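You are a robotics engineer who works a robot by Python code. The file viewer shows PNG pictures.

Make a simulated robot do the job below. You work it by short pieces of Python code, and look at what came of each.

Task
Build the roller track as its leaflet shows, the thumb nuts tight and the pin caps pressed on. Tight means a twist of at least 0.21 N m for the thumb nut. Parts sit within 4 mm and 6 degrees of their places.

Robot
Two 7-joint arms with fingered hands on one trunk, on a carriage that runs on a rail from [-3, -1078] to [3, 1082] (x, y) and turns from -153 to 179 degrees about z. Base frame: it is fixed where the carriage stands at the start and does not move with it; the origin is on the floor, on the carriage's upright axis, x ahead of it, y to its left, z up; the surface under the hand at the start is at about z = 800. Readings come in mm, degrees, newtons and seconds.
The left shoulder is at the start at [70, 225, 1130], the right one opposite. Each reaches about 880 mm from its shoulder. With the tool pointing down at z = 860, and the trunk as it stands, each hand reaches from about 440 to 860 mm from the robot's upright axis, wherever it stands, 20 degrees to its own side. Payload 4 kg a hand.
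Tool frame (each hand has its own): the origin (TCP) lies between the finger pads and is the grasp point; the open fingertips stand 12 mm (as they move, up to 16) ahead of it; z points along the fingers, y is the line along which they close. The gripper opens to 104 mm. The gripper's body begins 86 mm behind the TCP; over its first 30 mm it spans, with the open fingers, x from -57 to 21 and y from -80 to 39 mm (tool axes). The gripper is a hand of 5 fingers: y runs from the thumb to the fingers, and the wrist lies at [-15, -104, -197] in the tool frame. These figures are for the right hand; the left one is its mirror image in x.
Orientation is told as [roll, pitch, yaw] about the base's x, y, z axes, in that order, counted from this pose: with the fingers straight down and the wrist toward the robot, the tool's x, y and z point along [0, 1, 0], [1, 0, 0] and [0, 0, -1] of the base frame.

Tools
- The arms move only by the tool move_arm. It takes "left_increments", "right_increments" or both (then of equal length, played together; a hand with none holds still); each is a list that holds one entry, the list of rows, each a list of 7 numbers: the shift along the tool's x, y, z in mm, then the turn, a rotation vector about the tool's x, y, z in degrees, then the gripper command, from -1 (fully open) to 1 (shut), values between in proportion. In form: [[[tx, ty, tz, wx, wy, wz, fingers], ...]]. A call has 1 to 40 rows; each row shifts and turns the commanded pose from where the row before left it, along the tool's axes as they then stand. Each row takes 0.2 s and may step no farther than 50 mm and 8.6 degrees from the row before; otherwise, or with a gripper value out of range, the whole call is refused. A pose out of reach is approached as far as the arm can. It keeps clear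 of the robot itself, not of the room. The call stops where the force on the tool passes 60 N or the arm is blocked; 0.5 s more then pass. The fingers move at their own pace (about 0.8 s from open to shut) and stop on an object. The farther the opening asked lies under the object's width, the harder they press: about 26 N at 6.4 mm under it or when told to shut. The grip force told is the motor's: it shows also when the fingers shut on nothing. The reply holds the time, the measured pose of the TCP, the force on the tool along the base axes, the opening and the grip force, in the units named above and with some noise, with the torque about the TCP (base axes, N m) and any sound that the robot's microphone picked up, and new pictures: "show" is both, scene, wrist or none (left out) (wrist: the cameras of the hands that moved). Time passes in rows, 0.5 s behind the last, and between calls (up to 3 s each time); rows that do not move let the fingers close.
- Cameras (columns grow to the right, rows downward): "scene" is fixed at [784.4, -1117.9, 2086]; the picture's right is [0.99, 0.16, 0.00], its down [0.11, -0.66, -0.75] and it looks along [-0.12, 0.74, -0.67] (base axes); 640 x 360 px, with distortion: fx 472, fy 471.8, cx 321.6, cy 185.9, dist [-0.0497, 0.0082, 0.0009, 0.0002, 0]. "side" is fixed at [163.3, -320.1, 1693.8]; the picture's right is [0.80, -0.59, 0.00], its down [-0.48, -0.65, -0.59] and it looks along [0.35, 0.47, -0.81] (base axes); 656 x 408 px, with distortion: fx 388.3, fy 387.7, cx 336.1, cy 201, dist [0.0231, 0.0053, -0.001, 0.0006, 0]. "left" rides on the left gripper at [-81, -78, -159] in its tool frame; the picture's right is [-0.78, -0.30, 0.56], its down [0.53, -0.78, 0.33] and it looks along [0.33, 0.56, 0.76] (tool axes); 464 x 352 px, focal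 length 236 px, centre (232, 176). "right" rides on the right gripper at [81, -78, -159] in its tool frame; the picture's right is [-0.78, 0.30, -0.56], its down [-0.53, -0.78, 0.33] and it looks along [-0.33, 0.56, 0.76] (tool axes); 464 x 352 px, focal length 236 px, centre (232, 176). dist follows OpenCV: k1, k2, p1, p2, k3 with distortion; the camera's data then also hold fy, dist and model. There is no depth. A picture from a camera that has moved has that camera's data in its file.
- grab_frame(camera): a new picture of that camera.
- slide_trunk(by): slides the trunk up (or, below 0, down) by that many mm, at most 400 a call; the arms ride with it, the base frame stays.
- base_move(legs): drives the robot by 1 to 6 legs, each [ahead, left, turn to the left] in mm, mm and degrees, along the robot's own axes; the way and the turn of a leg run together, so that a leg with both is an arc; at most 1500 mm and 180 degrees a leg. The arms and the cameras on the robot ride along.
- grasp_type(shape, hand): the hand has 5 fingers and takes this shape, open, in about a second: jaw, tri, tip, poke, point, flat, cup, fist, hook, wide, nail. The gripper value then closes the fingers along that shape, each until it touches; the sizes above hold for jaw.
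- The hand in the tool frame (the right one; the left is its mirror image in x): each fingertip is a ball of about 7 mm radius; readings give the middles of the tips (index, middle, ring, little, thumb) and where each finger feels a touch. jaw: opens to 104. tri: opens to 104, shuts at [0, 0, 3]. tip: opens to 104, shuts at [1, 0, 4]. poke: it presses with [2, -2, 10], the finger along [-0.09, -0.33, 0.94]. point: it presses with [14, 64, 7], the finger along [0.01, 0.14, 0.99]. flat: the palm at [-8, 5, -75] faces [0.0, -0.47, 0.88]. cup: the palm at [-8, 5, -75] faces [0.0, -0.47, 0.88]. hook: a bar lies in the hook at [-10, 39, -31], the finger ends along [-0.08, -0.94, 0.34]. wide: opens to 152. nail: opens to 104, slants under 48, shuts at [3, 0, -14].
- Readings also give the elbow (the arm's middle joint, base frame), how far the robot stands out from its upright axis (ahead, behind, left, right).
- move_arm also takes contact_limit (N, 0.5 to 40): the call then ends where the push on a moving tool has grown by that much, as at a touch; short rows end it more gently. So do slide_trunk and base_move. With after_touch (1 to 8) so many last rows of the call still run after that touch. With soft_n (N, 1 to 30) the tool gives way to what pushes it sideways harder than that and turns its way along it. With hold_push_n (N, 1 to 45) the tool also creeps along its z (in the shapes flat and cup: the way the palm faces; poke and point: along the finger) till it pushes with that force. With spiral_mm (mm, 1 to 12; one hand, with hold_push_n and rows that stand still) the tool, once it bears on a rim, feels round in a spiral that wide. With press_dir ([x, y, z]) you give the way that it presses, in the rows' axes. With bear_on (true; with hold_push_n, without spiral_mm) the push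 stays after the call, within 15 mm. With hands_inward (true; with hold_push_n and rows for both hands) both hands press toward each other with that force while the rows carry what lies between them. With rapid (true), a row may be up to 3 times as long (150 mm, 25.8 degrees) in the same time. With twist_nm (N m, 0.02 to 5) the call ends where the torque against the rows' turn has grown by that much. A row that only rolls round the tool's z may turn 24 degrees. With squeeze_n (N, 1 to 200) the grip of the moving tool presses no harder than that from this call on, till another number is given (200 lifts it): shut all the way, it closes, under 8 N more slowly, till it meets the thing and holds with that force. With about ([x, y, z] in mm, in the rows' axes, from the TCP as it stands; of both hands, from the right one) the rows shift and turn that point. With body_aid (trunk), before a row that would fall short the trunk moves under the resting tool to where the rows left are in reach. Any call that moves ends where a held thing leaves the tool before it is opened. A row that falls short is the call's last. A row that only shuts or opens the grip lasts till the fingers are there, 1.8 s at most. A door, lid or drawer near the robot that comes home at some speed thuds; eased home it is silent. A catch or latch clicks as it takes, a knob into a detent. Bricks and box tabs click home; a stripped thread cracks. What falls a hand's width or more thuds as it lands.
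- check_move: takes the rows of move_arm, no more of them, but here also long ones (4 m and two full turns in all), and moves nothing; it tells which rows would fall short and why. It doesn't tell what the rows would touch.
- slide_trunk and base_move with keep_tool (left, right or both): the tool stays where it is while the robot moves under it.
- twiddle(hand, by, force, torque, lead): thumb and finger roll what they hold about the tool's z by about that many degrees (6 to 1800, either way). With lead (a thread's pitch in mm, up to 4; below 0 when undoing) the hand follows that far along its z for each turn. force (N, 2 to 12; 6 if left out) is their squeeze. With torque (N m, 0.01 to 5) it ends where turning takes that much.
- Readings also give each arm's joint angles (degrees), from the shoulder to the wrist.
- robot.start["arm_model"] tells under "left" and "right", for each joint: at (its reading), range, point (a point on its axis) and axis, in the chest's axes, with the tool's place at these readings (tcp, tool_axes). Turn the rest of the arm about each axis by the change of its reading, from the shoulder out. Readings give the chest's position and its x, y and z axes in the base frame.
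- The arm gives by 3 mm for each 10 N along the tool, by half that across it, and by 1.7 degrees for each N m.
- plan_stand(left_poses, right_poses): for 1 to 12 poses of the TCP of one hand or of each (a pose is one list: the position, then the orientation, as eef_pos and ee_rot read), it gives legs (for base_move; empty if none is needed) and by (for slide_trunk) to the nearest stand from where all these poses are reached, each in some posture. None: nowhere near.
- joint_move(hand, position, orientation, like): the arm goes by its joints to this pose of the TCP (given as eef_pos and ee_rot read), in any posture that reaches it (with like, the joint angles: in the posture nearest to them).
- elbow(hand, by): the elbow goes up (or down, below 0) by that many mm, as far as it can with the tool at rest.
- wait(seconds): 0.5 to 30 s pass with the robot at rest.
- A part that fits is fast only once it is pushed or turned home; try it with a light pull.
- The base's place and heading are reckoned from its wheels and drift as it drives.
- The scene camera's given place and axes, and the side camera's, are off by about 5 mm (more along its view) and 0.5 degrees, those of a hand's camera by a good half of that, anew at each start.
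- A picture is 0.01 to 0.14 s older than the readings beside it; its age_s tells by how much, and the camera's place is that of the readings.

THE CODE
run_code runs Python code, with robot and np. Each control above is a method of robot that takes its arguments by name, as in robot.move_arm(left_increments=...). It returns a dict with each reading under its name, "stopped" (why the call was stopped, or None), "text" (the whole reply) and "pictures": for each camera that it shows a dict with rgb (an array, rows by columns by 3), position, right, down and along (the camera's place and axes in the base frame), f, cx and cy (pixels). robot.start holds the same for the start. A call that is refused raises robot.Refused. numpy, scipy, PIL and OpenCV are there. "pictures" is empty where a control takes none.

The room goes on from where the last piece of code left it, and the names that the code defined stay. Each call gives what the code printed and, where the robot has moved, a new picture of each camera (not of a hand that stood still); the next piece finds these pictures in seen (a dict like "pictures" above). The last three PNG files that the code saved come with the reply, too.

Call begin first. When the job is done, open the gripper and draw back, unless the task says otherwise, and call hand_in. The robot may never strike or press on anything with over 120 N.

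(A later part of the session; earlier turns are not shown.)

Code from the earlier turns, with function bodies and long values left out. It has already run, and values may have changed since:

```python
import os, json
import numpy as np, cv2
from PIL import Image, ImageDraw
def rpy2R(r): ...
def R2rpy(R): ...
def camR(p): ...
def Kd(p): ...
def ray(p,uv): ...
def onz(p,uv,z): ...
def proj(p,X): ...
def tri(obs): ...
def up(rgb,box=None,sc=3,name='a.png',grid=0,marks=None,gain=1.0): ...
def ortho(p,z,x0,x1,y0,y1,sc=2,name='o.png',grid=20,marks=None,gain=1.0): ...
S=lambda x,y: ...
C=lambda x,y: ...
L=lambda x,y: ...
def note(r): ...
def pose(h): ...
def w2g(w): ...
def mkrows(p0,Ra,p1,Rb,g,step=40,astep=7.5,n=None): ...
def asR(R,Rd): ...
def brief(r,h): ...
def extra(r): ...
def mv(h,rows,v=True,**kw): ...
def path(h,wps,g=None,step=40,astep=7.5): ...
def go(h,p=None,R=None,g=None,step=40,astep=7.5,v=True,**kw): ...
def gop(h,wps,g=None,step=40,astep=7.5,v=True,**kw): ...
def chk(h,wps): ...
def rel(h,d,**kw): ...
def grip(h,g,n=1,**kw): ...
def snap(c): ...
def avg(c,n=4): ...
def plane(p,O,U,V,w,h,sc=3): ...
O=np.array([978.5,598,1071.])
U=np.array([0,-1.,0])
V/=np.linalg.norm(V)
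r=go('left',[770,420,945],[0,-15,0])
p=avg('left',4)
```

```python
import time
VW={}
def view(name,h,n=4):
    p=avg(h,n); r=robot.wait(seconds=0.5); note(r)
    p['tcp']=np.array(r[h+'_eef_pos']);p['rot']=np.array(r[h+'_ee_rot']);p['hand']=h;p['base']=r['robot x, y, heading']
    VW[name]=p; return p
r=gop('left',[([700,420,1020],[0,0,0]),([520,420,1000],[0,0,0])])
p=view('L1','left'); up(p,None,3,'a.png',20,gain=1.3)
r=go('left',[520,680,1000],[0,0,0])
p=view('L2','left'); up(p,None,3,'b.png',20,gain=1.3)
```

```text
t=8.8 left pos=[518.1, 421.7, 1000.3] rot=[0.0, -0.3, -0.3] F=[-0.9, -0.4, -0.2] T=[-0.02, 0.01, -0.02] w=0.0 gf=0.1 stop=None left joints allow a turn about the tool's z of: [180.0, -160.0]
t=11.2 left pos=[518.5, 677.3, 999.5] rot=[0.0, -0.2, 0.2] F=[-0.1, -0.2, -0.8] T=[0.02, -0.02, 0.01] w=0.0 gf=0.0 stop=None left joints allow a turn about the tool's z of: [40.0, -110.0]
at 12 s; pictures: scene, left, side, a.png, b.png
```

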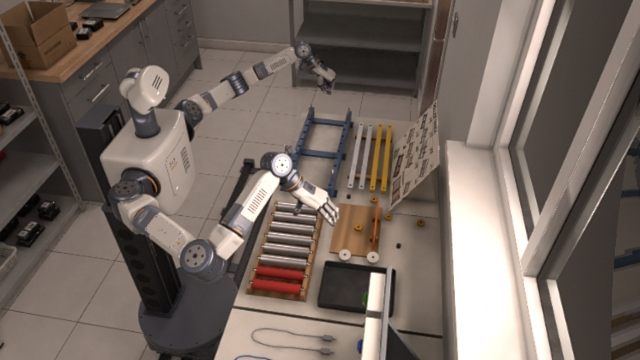

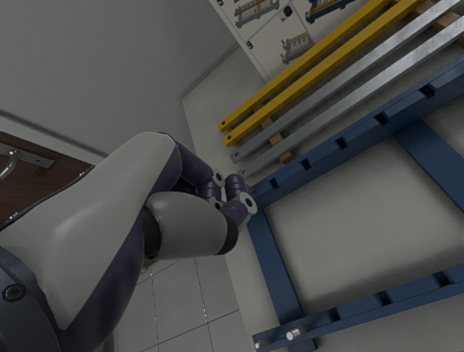

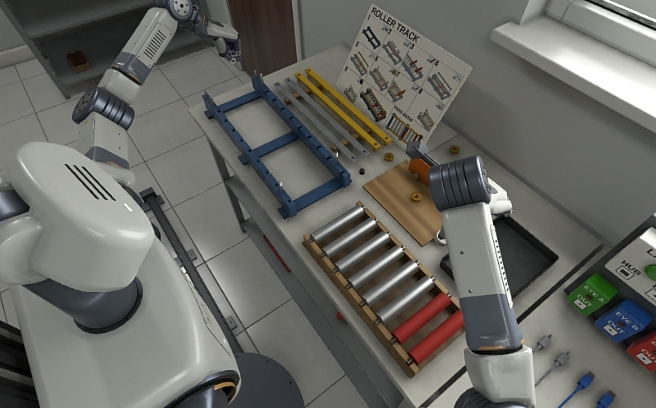

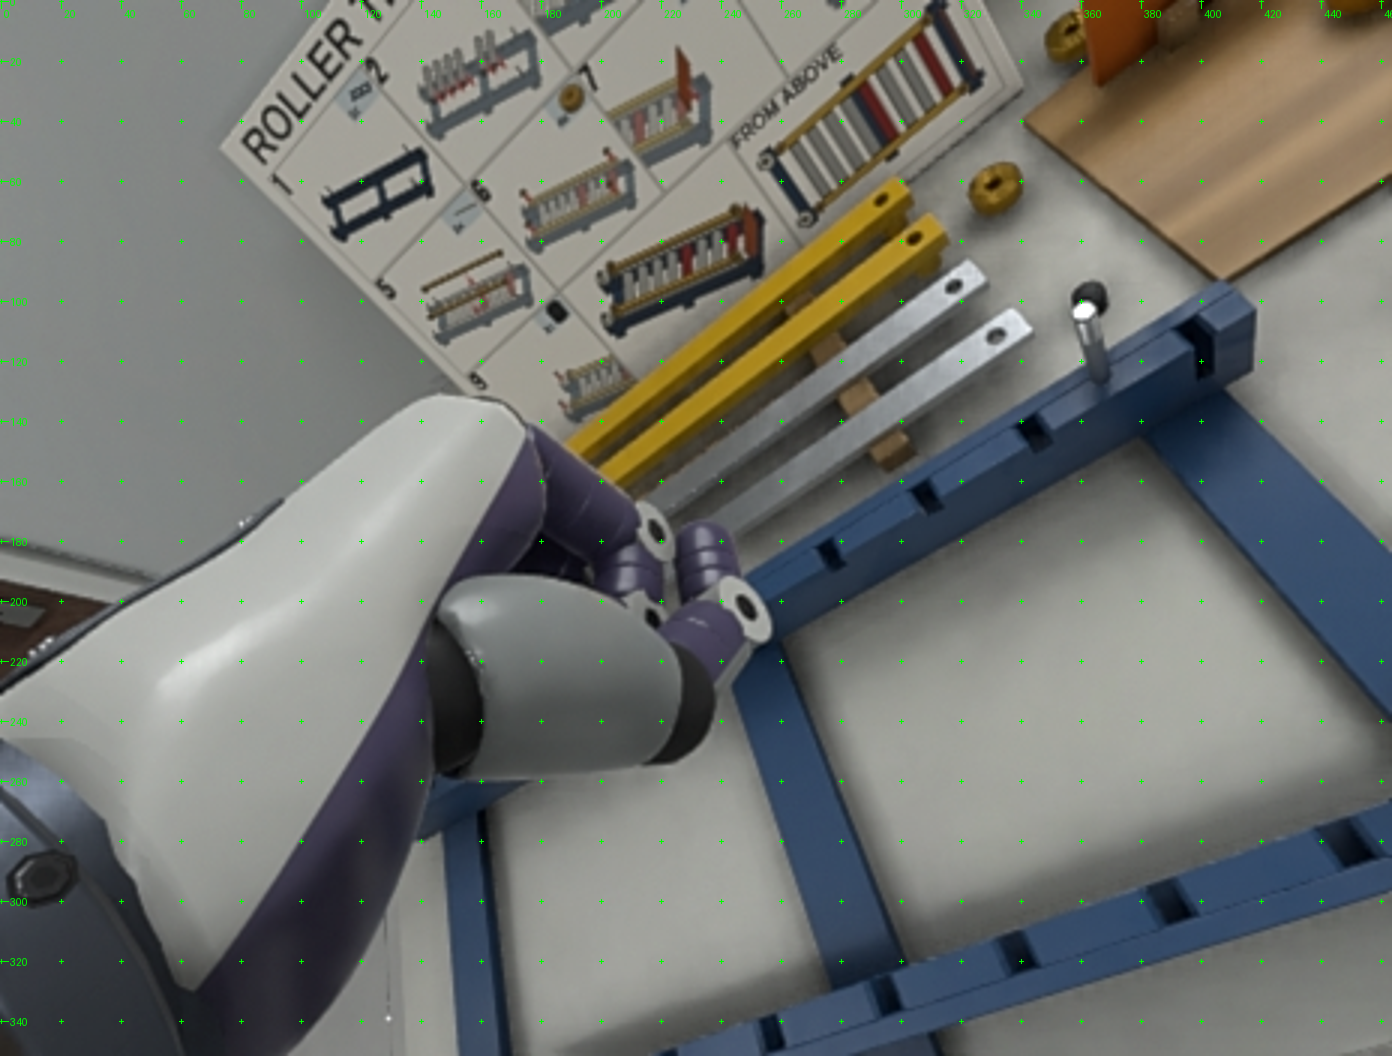

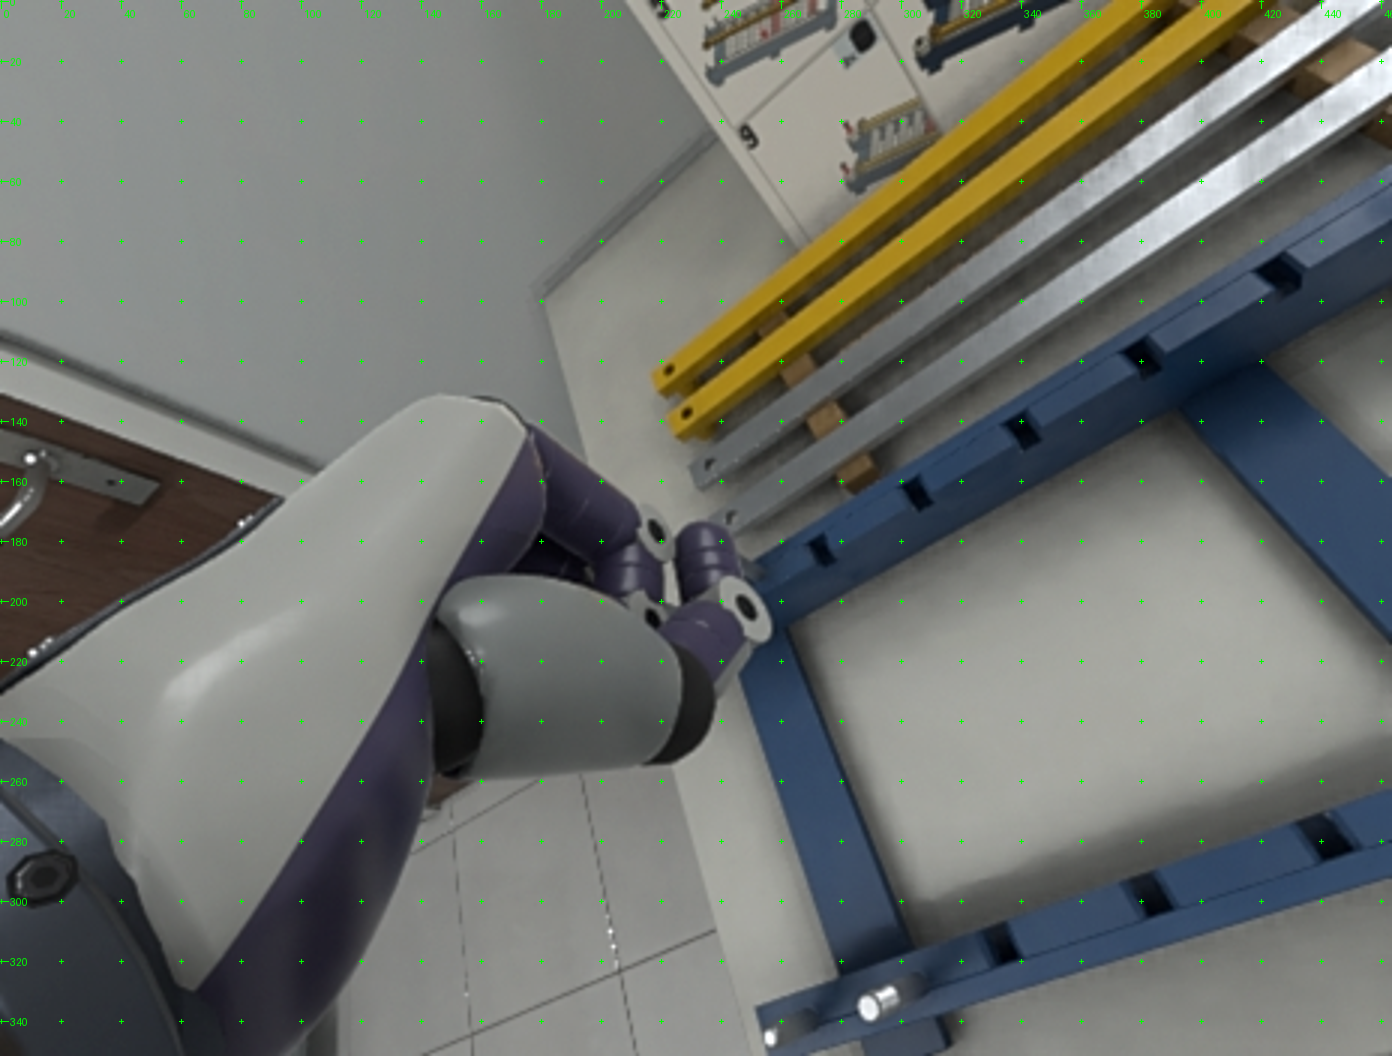

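```python
A=[];B=[]
for i in range(8):
    r=robot.grab_frame(camera='left'); p=r['pictures']['left']
    if i==0: print(r.keys()); print(r['text'])
    B.append(list(p['position'])+list(np.array(p['along'])*1000)+list(np.array(p['right'])*1000))
    r=note(robot.wait(seconds=0.5)); A.append(r['left_eef_pos']+r['left_ee_rot']+r['left_force']+r['robot x, y, heading'])
print(np.array(A));print(np.array(B))
print(r['text'])
print(os.listdir('pics')[:10])
```

```text
dict_keys(['stopped', 'text', 'taken', 'pictures'])
taken
[[518.7 677.1 999.7   0.2  -0.2   0.2   0.2  -0.1  -0.5  -2.5  -2.4  -0.1]
 [518.7 677.1 999.7   0.2  -0.2   0.2   0.1   0.8  -0.2  -2.5  -2.4  -0.1]
 [518.7 677.1 999.7   0.2  -0.2   0.2   0.9  -0.6  -0.2  -2.5  -2.4  -0.1]
 [518.8 677.1 999.7   0.2  -0.2   0.2   1.    0.1  -0.2  -2.5  -2.4  -0.1]
 [518.8 677.1 999.7   0.2  -0.2   0.2   0.1   0.    0.6  -2.5  -2.4  -0.1]
 [518.7 677.1 999.7   0.2  -0.2   0.2   0.1   0.3  -1.3  -2.5  -2.4  -0.1]
 [518.7 677.1 999.7   0.2  -0.2   0.2  -0.5   0.6  -0.2  -2.5  -2.4  -0.1]
 [518.7 677.1 999.7   0.2  -0.2   0.2  -0.1  -0.4  -1.4  -2.5  -2.4  -0.1]]
[[ 440.9  594.9 1158.1  558.2  338.8 -757.4 -290.5 -775.2 -560.9]
 [ 440.9  594.8 1158.1  558.3  338.9 -757.3 -290.4 -775.2 -560.9]
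 [ 440.9  594.8 1158.2  558.3  338.9 -757.3 -290.3 -775.3 -560.9]
 [ 440.9  594.8 1158.2  558.3  338.8 -757.3 -290.3 -775.3 -560.9]
 [ 441.   594.8 1158.2  558.3  338.8 -757.3 -290.3 -775.3 -560.8]
 [ 441.   594.8 1158.2  558.3  338.8 -757.3 -290.3 -775.3 -560.9]
 [ 440.9  594.8 1158.2  558.3  338.8 -757.3 -290.3 -775.3 -560.9]
 [ 440.9  594.8 1158.2  558.3  338.8 -757.3 -290.3 -775.3 -560.9]]
time_s: 15.8
left_eef_pos: [518.7, 677.1, 999.7]
left_ee_rot: [0.2, -0.2, 0.2]
left_force: [-0.1, -0.4, -1.4]
left_mean force: [0.17, -0.15, -0.11]
left_ft_torque: [0.02, 0.0, -0.01]
left_width: 0.0
left_grasp_force: 0.0
left_shape: fist
left_fingertips: [[-6.1, -5.7, -57.3], [8.7, -7.2, -57.5], [25.0, -10.6, -62.4], [36.5, -10.5, -66.5], [-19.6, 18.0, -20.5]]
left_joint angles: [46.6, 75.4, -15.7, 63.1, 79.5, -78.0, -22.6]
left_elbow: [151.2, 553.2, 1079.0]
right_eef_pos: [610.0, -133.9, 1068.4]
right_ee_rot: [0.0, 0.0, 0.0]
right_force: [0.2, -0.5, -0.6]
right_mean force: [-0.18, 0.06, -0.33]
right_ft_torque: [0.0, 0.0, -0.01]
right_width: 103.6
right_grasp_force: 0.1
right_shape: jaw
right_fingertips: [[6.1, 57.7, 3.2], [-11.7, 58.3, 3.7], [-28.2, 58.7, 0.2], [-43.2, 57.3, -19.1], [-0.1, -59.0, 1.6]]
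right_joint angles: [86.9, 33.6, -61.8, 98.1, -121.9, 97.0, -125.8]
right_elbow: [364.7, -397.6, 1126.2]
trunk travel left (down, up): [-625.0, 315.0]
robot x, y, heading: [-2.5, -2.4, -0.1]
stands out: [686.0, 228.0, 1302.0, 1298.0]
chest position: [0.5, 0.9, 1129.9]
chest axes: [[1.0, 0.0, 0.0], [0.0, 1.0, 0.0], [0.0, 0.0, 1.0]]
['001_scene.png', '014_left.png', '007_left.json', '032_left.json', '001_right.png', '025_left.png', '016_right.json', '022_scene.json', '044_left.png', '024_left.png']
at 16 s; pictures: scene, side
```

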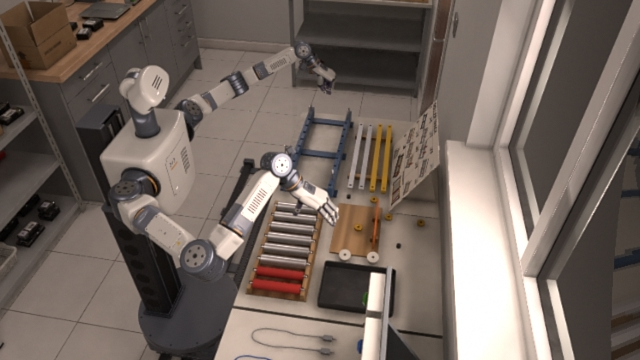

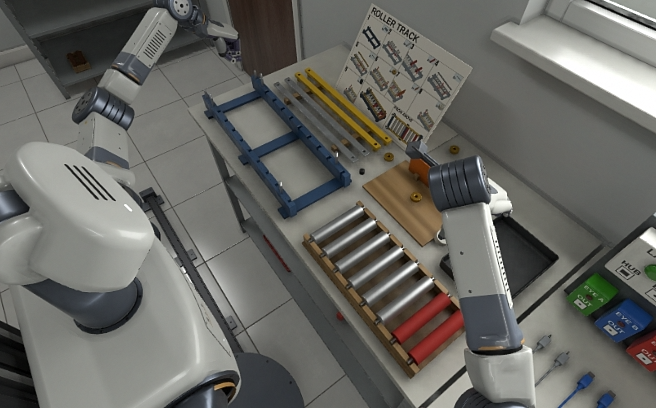

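```python
def camtool(p):
    Rt=rpy2R(p['rot']); return Rt.T@(np.array(p['position'])-p['tcp']), camR(p)@Rt
CT={}
CT['left']=camtool(VW['L2']); print(CT['left'])
pr=view('R0','right'); CT['right']=camtool(pr); print(CT['right'])
def lookpose(h,X,rpy,d,uv=None):
    if uv is None: uv=(320,150) if h=='left' else (144,150)
    R=rpy2R(rpy); c,M=CT[h]; v=np.array([(uv[0]-232)/235.5,(uv[1]-176)/235.5,1]);v/=np.linalg.norm(v)
    return np.array(X,float)-d*R@(M.T@v)-R@c
for X,rpy,d in [([500,680,860],[0,0,0],290),([500,680,860],[0,0,-45],290),([500,680,860],[-15,10,20],290),([500,280,860],[0,0,0],290),([500,280,860],[0,0,-60],290),([500,280,860],[-15,10,30],290)]:
    q=lookpose('left',X,rpy,d); print(q); chk('left',[(q,rpy)])
```

```text
(array([ -80.4,  -78.1, -159.7]), array([[-0.8, -0.3,  0.6],
       [ 0.5, -0.8,  0.3],
       [ 0.3,  0.6,  0.8]]))
(array([  79.9,  -78.2, -159.4]), array([[-0.8,  0.3, -0.6],
       [-0.5, -0.8,  0.3],
       [-0.3,  0.6,  0.8]]))
[434.6 765.2 952.3]
every row is in reach
left fingertips at the last pose, as now bent (base frame): [[430.0, 762.0, 1010.0], [429.0, 777.0, 1010.0], [426.0, 793.0, 1014.0], [426.0, 805.0, 1019.0], [454.0, 747.0, 972.0]]
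[514.  786.5 952.3]
left hand would fall short: row 1, 2 (row 1: the arm is stretched; short by 5.0 mm and 1.0 degrees; no clear posture reaches the last pose from here; with body_aid the robot looks for a place from which the rows are in reach)
left fingertips at the last pose, as now bent (base frame): [[507.0, 789.0, 1009.0], [517.0, 800.0, 1010.0], [526.0, 813.0, 1014.0], [534.0, 822.0, 1019.0], [514.0, 762.0, 972.0]]
[414.1 761.8 937.4]
every row is in reach
left fingertips at the last pose, as now bent (base frame): [[416.0, 774.0, 994.0], [410.0, 787.0, 992.0], [401.0, 802.0, 992.0], [397.0, 814.0, 994.0], [441.0, 758.0, 959.0]]
[434.6 365.2 952.3]
every row is in reach
left fingertips at the last pose, as now bent (base frame): [[430.0, 361.0, 1010.0], [429.0, 377.0, 1011.0], [426.0, 393.0, 1015.0], [426.0, 405.0, 1020.0], [453.0, 347.0, 973.0]]
[541.1 379.2 952.3]
every row is in reach
left fingertips at the last pose, as now bent (base frame): [[534.0, 384.0, 1010.0], [546.0, 392.0, 1011.0], [559.0, 403.0, 1015.0], [569.0, 409.0, 1020.0], [534.0, 356.0, 973.0]]
[401.2 345.6 937.4]
every row is in reach
left fingertips at the last pose, as now bent (base frame): [[401.0, 358.0, 995.0], [392.0, 370.0, 992.0], [382.0, 382.0, 993.0], [375.0, 394.0, 994.0], [428.0, 347.0, 959.0]]
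at 16 s; pictures: scene, side
```

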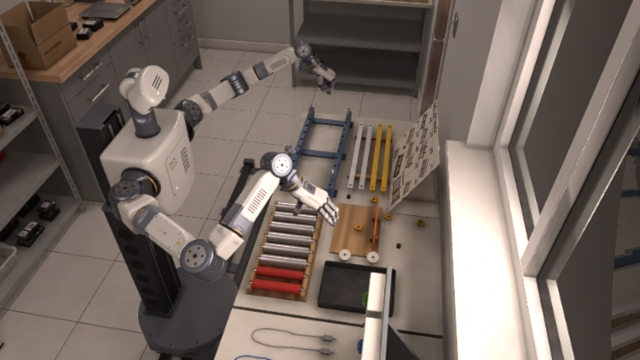

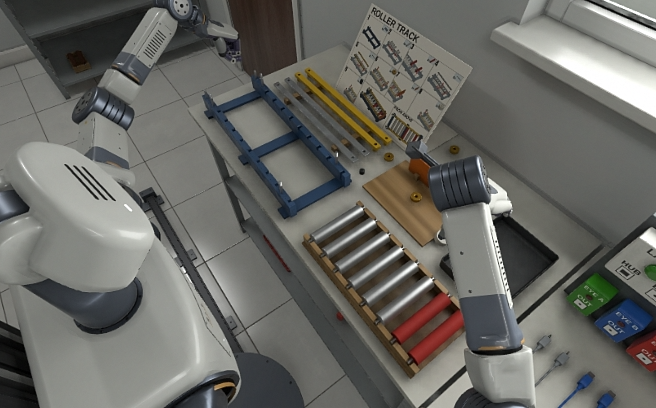

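```python
def view(name,h,n=3):
    r=note(robot.wait(seconds=0.5)); p=avg(h,n)
    p['tcp']=np.array(r[h+'_eef_pos']);p['rot']=np.array(r[h+'_ee_rot']);p['hand']=h;p['base']=r['robot x, y, heading']
    VW[name]=p; return p
def sheet(names,fn='a.png',sc=1.5,cols=2,gain=1.3):
    ims=[up(VW[n] if isinstance(n,str) else n,None,sc,None,gain=gain) for n in names]
    w,h=ims[0].size; rows=-(-len(ims)//cols); S=Image.new('RGB',(w*cols,h*rows))
    for i,im in enumerate(ims): S.paste(im,((i%cols)*w,(i//cols)*h))
    S.save(fn)
for nm,q,rpy in [('L3',[435,765,965],[0,0,0]),('L4',[414,762,960],[-15,10,20]),('L5',[500,740,965],[0,0,-35]),('L6',[435,365,965],[0,0,0]),('L7',[401,346,960],[-15,10,30]),('L8',[541,379,965],[0,0,-60])]:
    go('left',q,rpy); view(nm,'left')
sheet(['L3','L4','L5','L6','L7','L8'])
```

```text
t=17.7 left pos=[436.8, 765.6, 966.1] rot=[0.0, 0.1, 0.2] F=[-0.1, 1.2, -0.8] T=[-0.02, -0.02, 0.0] w=0.0 gf=0.1 stop=None left joints allow a turn about the tool's z of: [20.0, -140.0]
t=19.4 left pos=[412.4, 763.5, 960.4] rot=[-15.0, 10.0, 19.7] F=[-0.4, -0.8, -0.3] T=[0.0, -0.01, -0.01] w=0.0 gf=0.2 stop=None left joints allow a turn about the tool's z of: [10.0, -110.0]
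t=21.4 left pos=[465.3, 748.3, 962.7] rot=[-7.5, 2.5, -12.1] F=[-0.8, -0.3, -0.6] T=[0.03, -0.02, -0.01] w=0.0 gf=0.1 stop=None left hand out of reach, approached as far as the arm can: row 5 (row 5: the arm is stretched; short by 4.0 mm and 2.0 degrees) | left joints allow a turn about the tool's z of: [0.0, 0.0]
t=25.4 left pos=[431.1, 365.0, 966.7] rot=[0.2, -0.3, -0.2] F=[-0.6, 0.1, 0.6] T=[0.01, 0.01, -0.04] w=0.0 gf=0.0 stop=None left joints allow a turn about the tool's z of: [210.0, -50.0]
t=27.3 left pos=[402.3, 344.7, 959.4] rot=[-14.7, 9.9, 30.2] F=[-0.2, -0.6, -0.2] T=[0.01, 0.02, -0.01] w=0.0 gf=0.1 stop=None left joints allow a turn about the tool's z of: [240.0, -100.0]
t=30.9 left pos=[540.7, 381.4, 966.1] rot=[-0.4, -0.2, -60.2] F=[1.3, -0.5, 0.1] T=[0.0, 0.03, -0.03] w=0.0 gf=0.0 stop=None left joints allow a turn about the tool's z of: [130.0, -210.0]
at 31 s; pictures: scene, left, side, a.png
```

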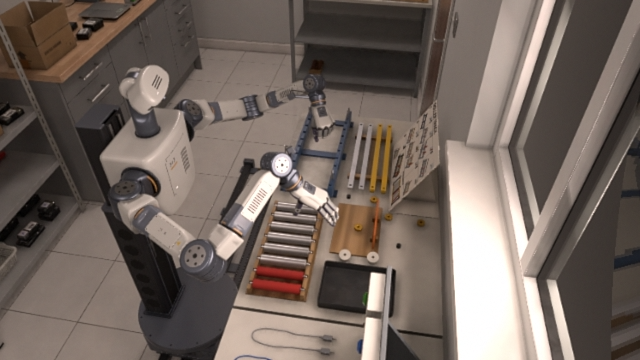

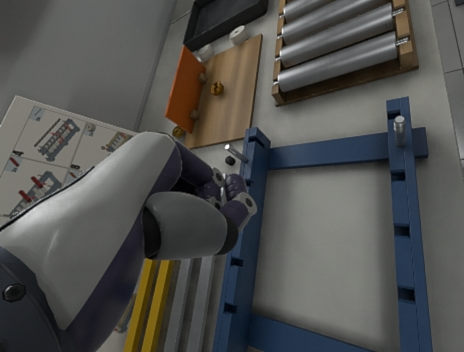

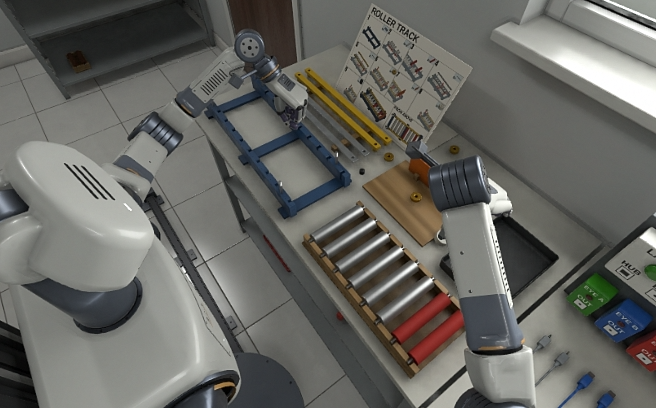

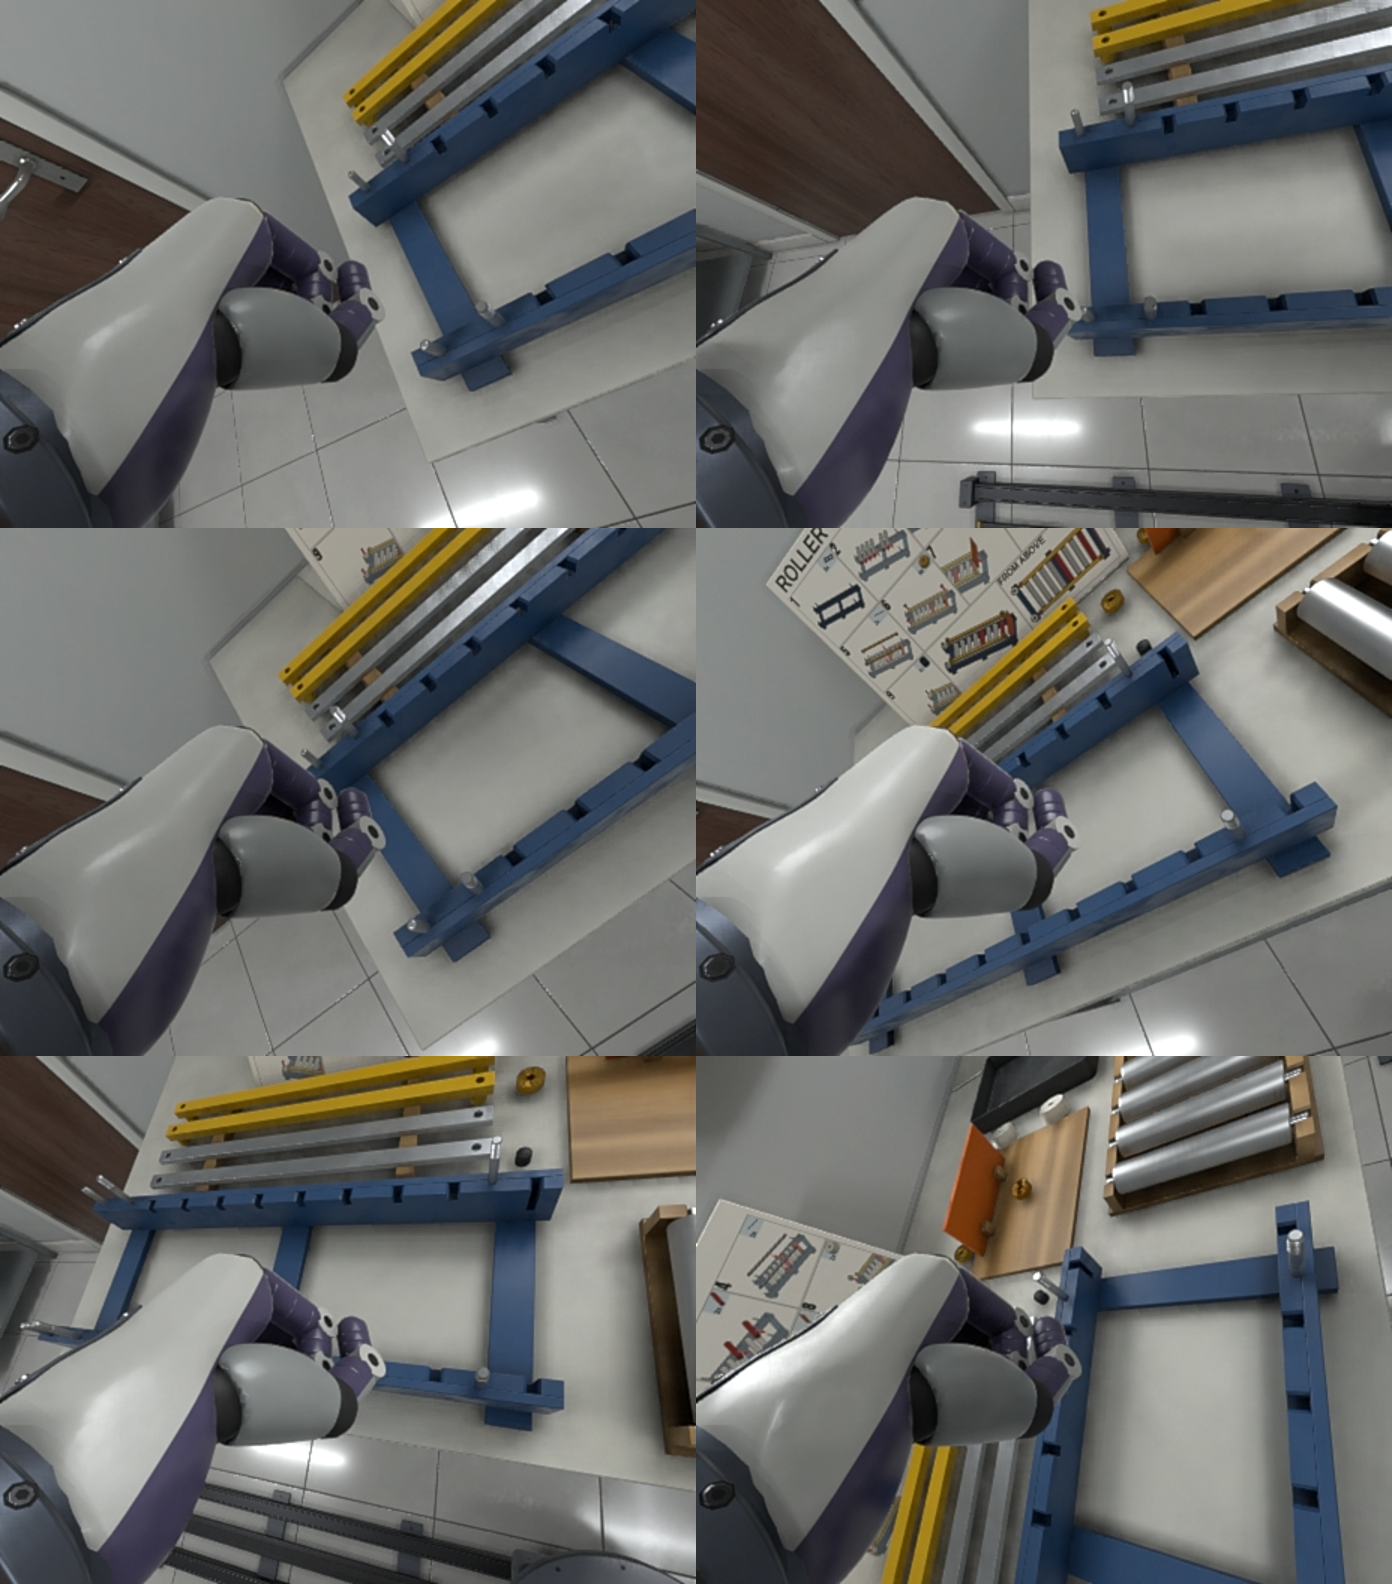

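```python
X=[750,240,830]
L_=[('L9',[0,0,0],300),('L10',[0,0,-50],320),('L11',[0,0,45],310),('L12',[-25,10,10],330),('L13',[10,-25,-20],300)]
for nm,rpy,d in L_:
    q=lookpose('left',X,rpy,d); print(nm,q); chk('left',[(q,rpy)])
```

```text
L9 [679.7 325.4 931. ]
every row is in reach
left fingertips at the last pose, as now bent (base frame): [[674.0, 318.0, 987.0], [673.0, 333.0, 988.0], [670.0, 349.0, 992.0], [670.0, 361.0, 997.0], [698.0, 304.0, 951.0]]
L10 [764.1 356.6 948.4]
left hand would fall short: row 2 (row 2: the arm is stretched; short by 17.0 mm and 1.0 degrees; no clear posture reaches the last pose from here; it does with the tool turned by [19.0, -23.0, 0.0] degrees about the base axes; with body_aid the robot looks for a place from which the rows are in reach)
left fingertips at the last pose, as now bent (base frame): [[756.0, 356.0, 1005.0], [766.0, 367.0, 1006.0], [777.0, 379.0, 1010.0], [786.0, 387.0, 1015.0], [760.0, 329.0, 968.0]]
L11 [636.3 247.3 939.7]
every row is in reach
left fingertips at the last pose, as now bent (base frame): [[636.0, 238.0, 996.0], [625.0, 248.0, 997.0], [612.0, 257.0, 1001.0], [603.0, 265.0, 1006.0], [663.0, 245.0, 959.0]]
L12 [658.  357.4 922.4]
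every row is in reach
left fingertips at the last pose, as now bent (base frame): [[658.0, 375.0, 976.0], [654.0, 389.0, 971.0], [648.0, 404.0, 968.0], [645.0, 417.0, 968.0], [682.0, 351.0, 945.0]]
L13 [667.5 340.9 903.9]
every row is in reach
left fingertips at the last pose, as now bent (base frame): [[635.0, 335.0, 950.0], [638.0, 349.0, 953.0], [638.0, 365.0, 958.0], [639.0, 377.0, 965.0], [669.0, 315.0, 926.0]]
at 31 s; pictures: scene, side
```

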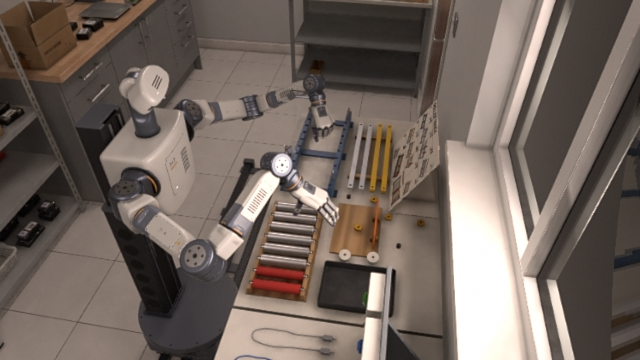

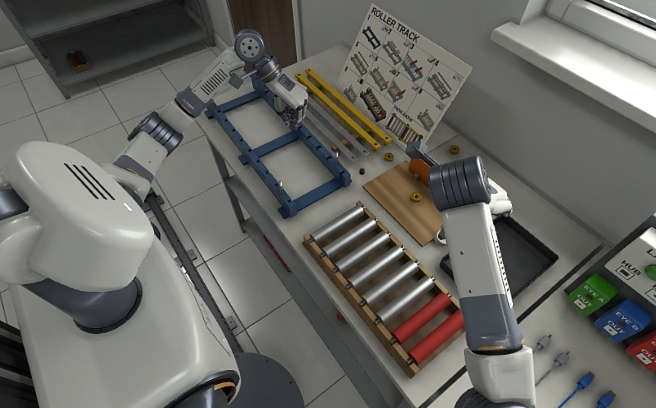

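```python
for nm,q,rpy in [('L10',[700,350,955],[0,0,-45]),('L9',[680,325,950],[0,0,0]),('L11',[636,247,955],[0,0,45]),('L12',[658,357,955],[-25,10,10]),('L13',[690,340,955],[10,-25,-20]),('L14',[640,230,960],[0,-10,0])]:
    go('left',q,rpy); view(nm,'left')
sheet(['L9','L10','L11','L12','L13','L14'])
r=go('left',[480,520,1100],[0,0,0])
```

```text
t=33.1 left pos=[697.8, 348.7, 955.3] rot=[0.1, -0.2, -45.0] F=[-0.5, -0.5, -1.0] T=[0.03, 0.0, -0.02] w=0.0 gf=0.0 stop=None left joints allow a turn about the tool's z of: [30.0, -160.0]
t=35.3 left pos=[682.5, 324.4, 950.1] rot=[-0.2, 0.1, 0.1] F=[0.0, -0.5, -0.5] T=[0.02, 0.0, -0.05] w=0.0 gf=0.0 stop=None left joints allow a turn about the tool's z of: [90.0, -70.0]
t=37.6 left pos=[636.6, 245.4, 953.5] rot=[0.3, -0.1, 45.3] F=[-0.1, -0.3, -0.9] T=[-0.01, -0.02, 0.0] w=0.0 gf=0.0 stop=None left joints allow a turn about the tool's z of: [170.0, -100.0]
t=40.0 left pos=[658.1, 361.0, 954.7] rot=[-25.1, 9.7, 9.5] F=[-0.9, -0.2, 0.1] T=[0.0, 0.05, 0.01] w=0.0 gf=0.1 stop=None left joints allow a turn about the tool's z of: [80.0, -100.0]
t=42.5 left pos=[689.8, 337.7, 955.8] rot=[10.1, -25.1, -19.7] F=[0.5, -0.4, -0.4] T=[0.0, 0.0, -0.01] w=0.0 gf=0.1 stop=None left joints allow a turn about the tool's z of: [170.0, -220.0]
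t=44.2 left pos=[639.4, 228.0, 958.6] rot=[-0.2, -9.8, -0.1] F=[-0.4, 0.3, -0.3] T=[-0.01, 0.0, 0.0] w=0.0 gf=0.1 stop=None left joints allow a turn about the tool's z of: [190.0, -50.0]
t=47.2 left pos=[478.9, 522.2, 1100.7] rot=[0.2, 0.0, 0.0] F=[-0.5, -0.5, -0.5] T=[-0.01, -0.02, 0.0] w=0.0 gf=0.0 stop=None left joints allow a turn about the tool's z of: [70.0, -50.0]
at 47 s; pictures: scene, left, side, a.png
```

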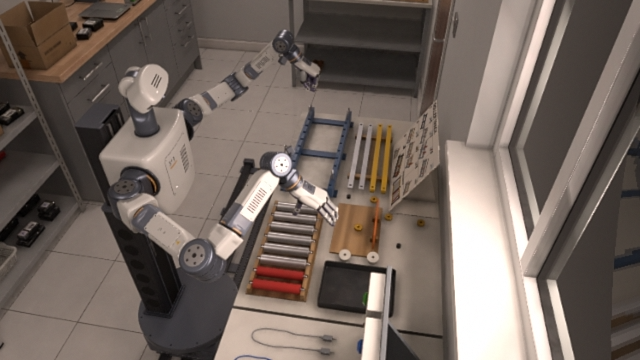

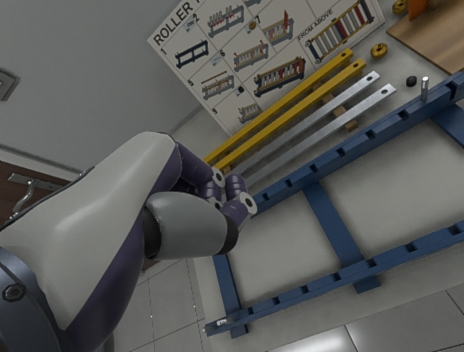

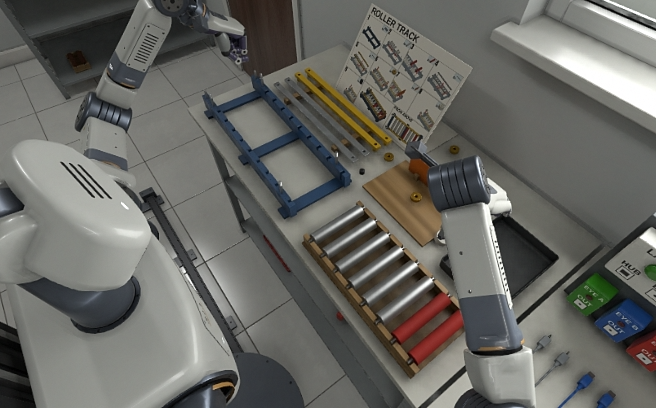

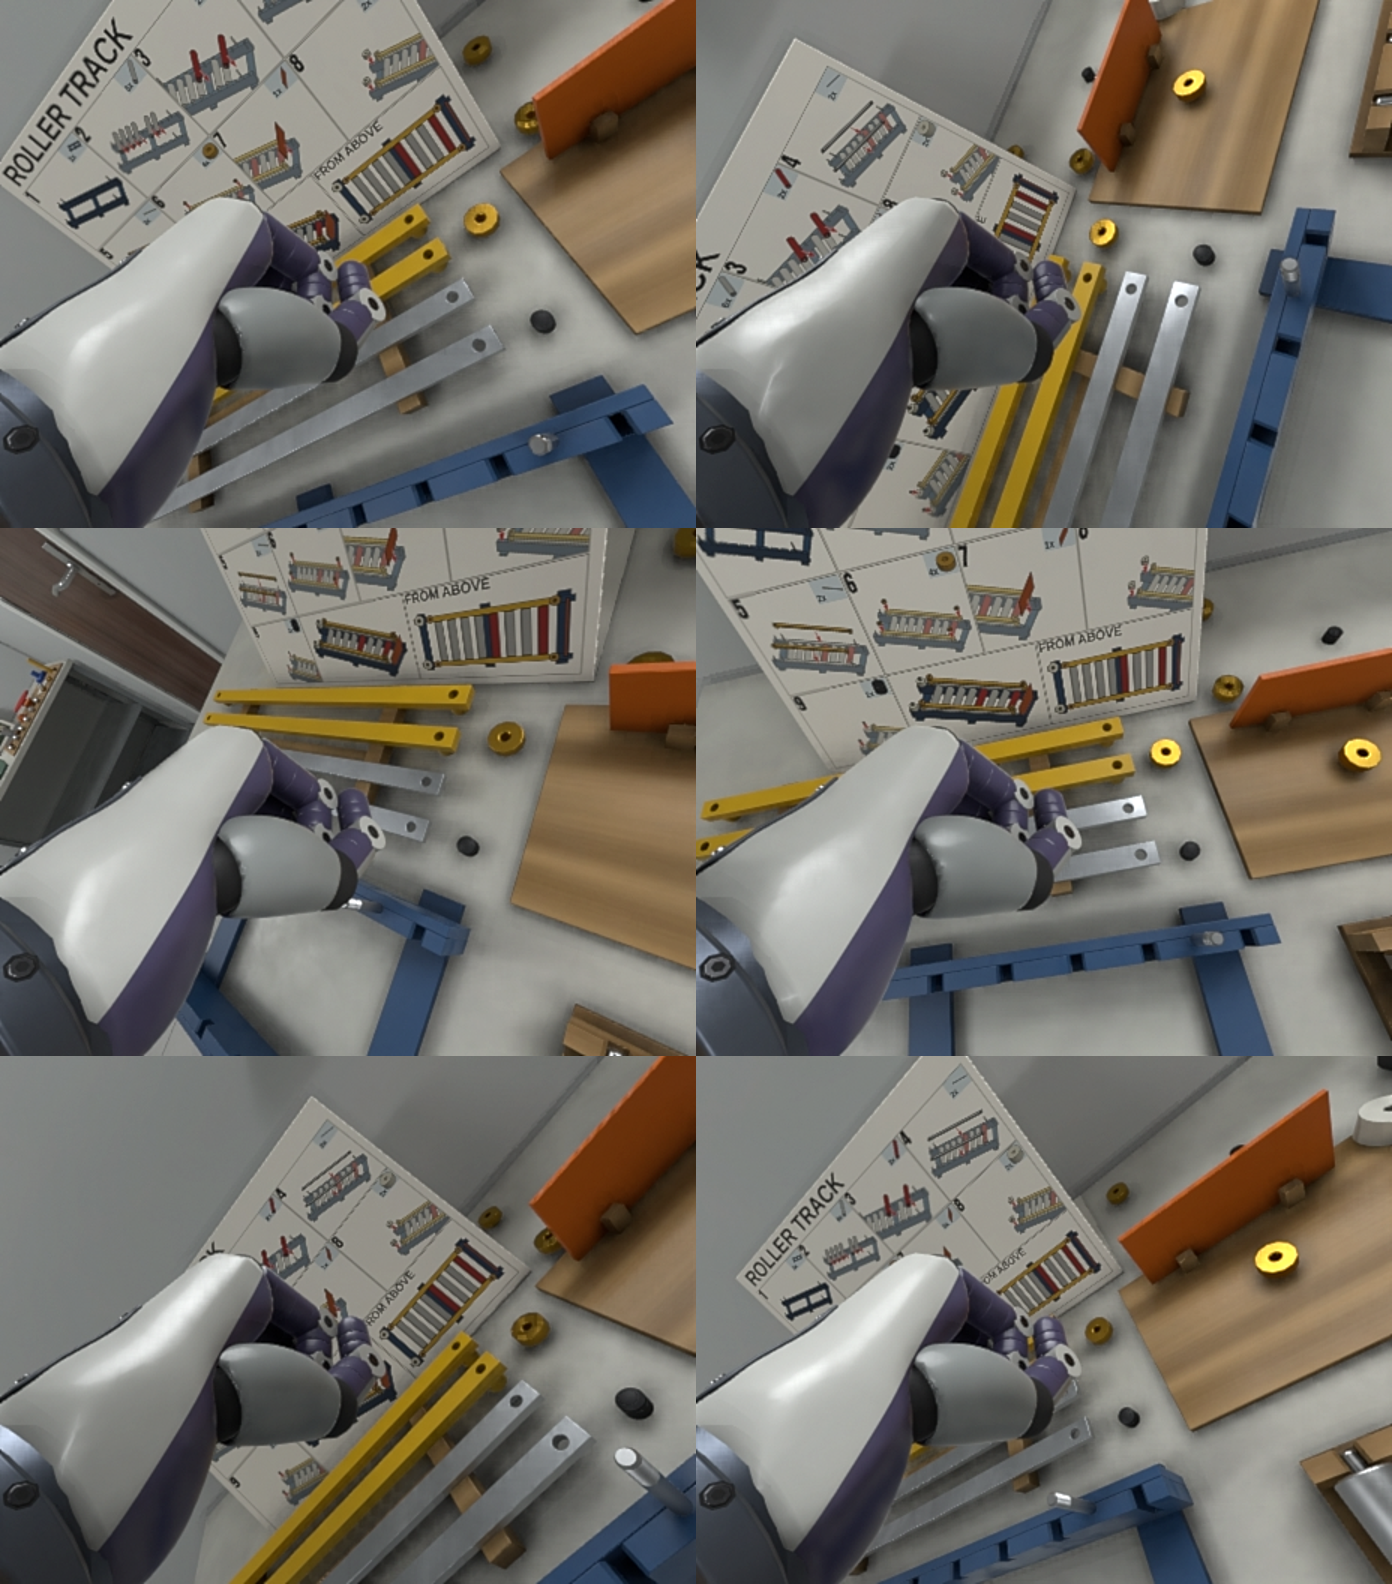

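```python
r=note(robot.grasp_type(shape='fist',hand='right'))
for nm,q,rpy in [('R1',[640,-90,990],[0,0,0]),('R2',[660,100,990],[0,-10,10]),('R3',[660,200,990],[0,-10,45]),('R4',[620,200,980],[20,0,60]),('R5',[600,200,980],[20,-25,10]),('R6',[520,230,980],[0,0,80])]:
    go('right',q,rpy); view(nm,'right')
sheet(['R1','R2','R3','R4','R5','R6'])
```

```text
t=50.0 right pos=[639.9, -89.8, 989.8] rot=[0.0, 0.1, 0.0] F=[-0.6, -0.9, 0.4] T=[-0.01, -0.01, -0.04] w=96.2 gf=0.1 stop=None right joints allow a turn about the tool's z of: [110.0, -40.0]
t=51.9 right pos=[659.5, 99.1, 992.3] rot=[0.1, -10.0, 9.8] F=[0.2, 0.1, 0.6] T=[0.0, 0.01, -0.01] w=96.2 gf=0.0 stop=None right joints allow a turn about the tool's z of: [60.0, -40.0]
t=53.9 right pos=[660.3, 200.9, 987.7] rot=[-0.3, -9.7, 45.3] F=[1.2, -0.9, -0.2] T=[-0.02, -0.01, 0.02] w=96.2 gf=0.0 stop=None right joints allow a turn about the tool's z of: [60.0, 0.0]
t=55.5 right pos=[643.1, 200.2, 984.2] rot=[7.8, -5.2, 50.5] F=[-0.6, 0.8, 0.8] T=[0.04, -0.06, 0.03] w=96.2 gf=0.1 stop=None right hand out of reach, approached as far as the arm can: row 2 (row 2: joint 7 at its end (1 is at the shoulder); short by 4.0 mm and 3.0 degrees) | right joints allow a turn about the tool's z of: [60.0, 0.0]
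t=57.6 right pos=[599.7, 199.0, 980.6] rot=[20.1, -24.9, 10.0] F=[0.3, 0.0, 0.1] T=[-0.01, 0.0, -0.01] w=96.2 gf=0.2 stop=None right joints allow a turn about the tool's z of: [80.0, -140.0]
t=60.4 right pos=[533.7, 226.3, 979.4] rot=[0.7, -5.7, 69.8] F=[0.3, -0.2, -0.2] T=[-0.01, 0.01, -0.01] w=96.2 gf=0.0 stop=None right hand out of reach, approached as far as the arm can: row 9 (row 9: joint 7 at its end (1 is at the shoulder); short by 5.0 mm and 4.0 degrees) | right joints allow a turn about the tool's z of: [80.0, 0.0]
at 61 s; pictures: scene, right, side, a.png
```

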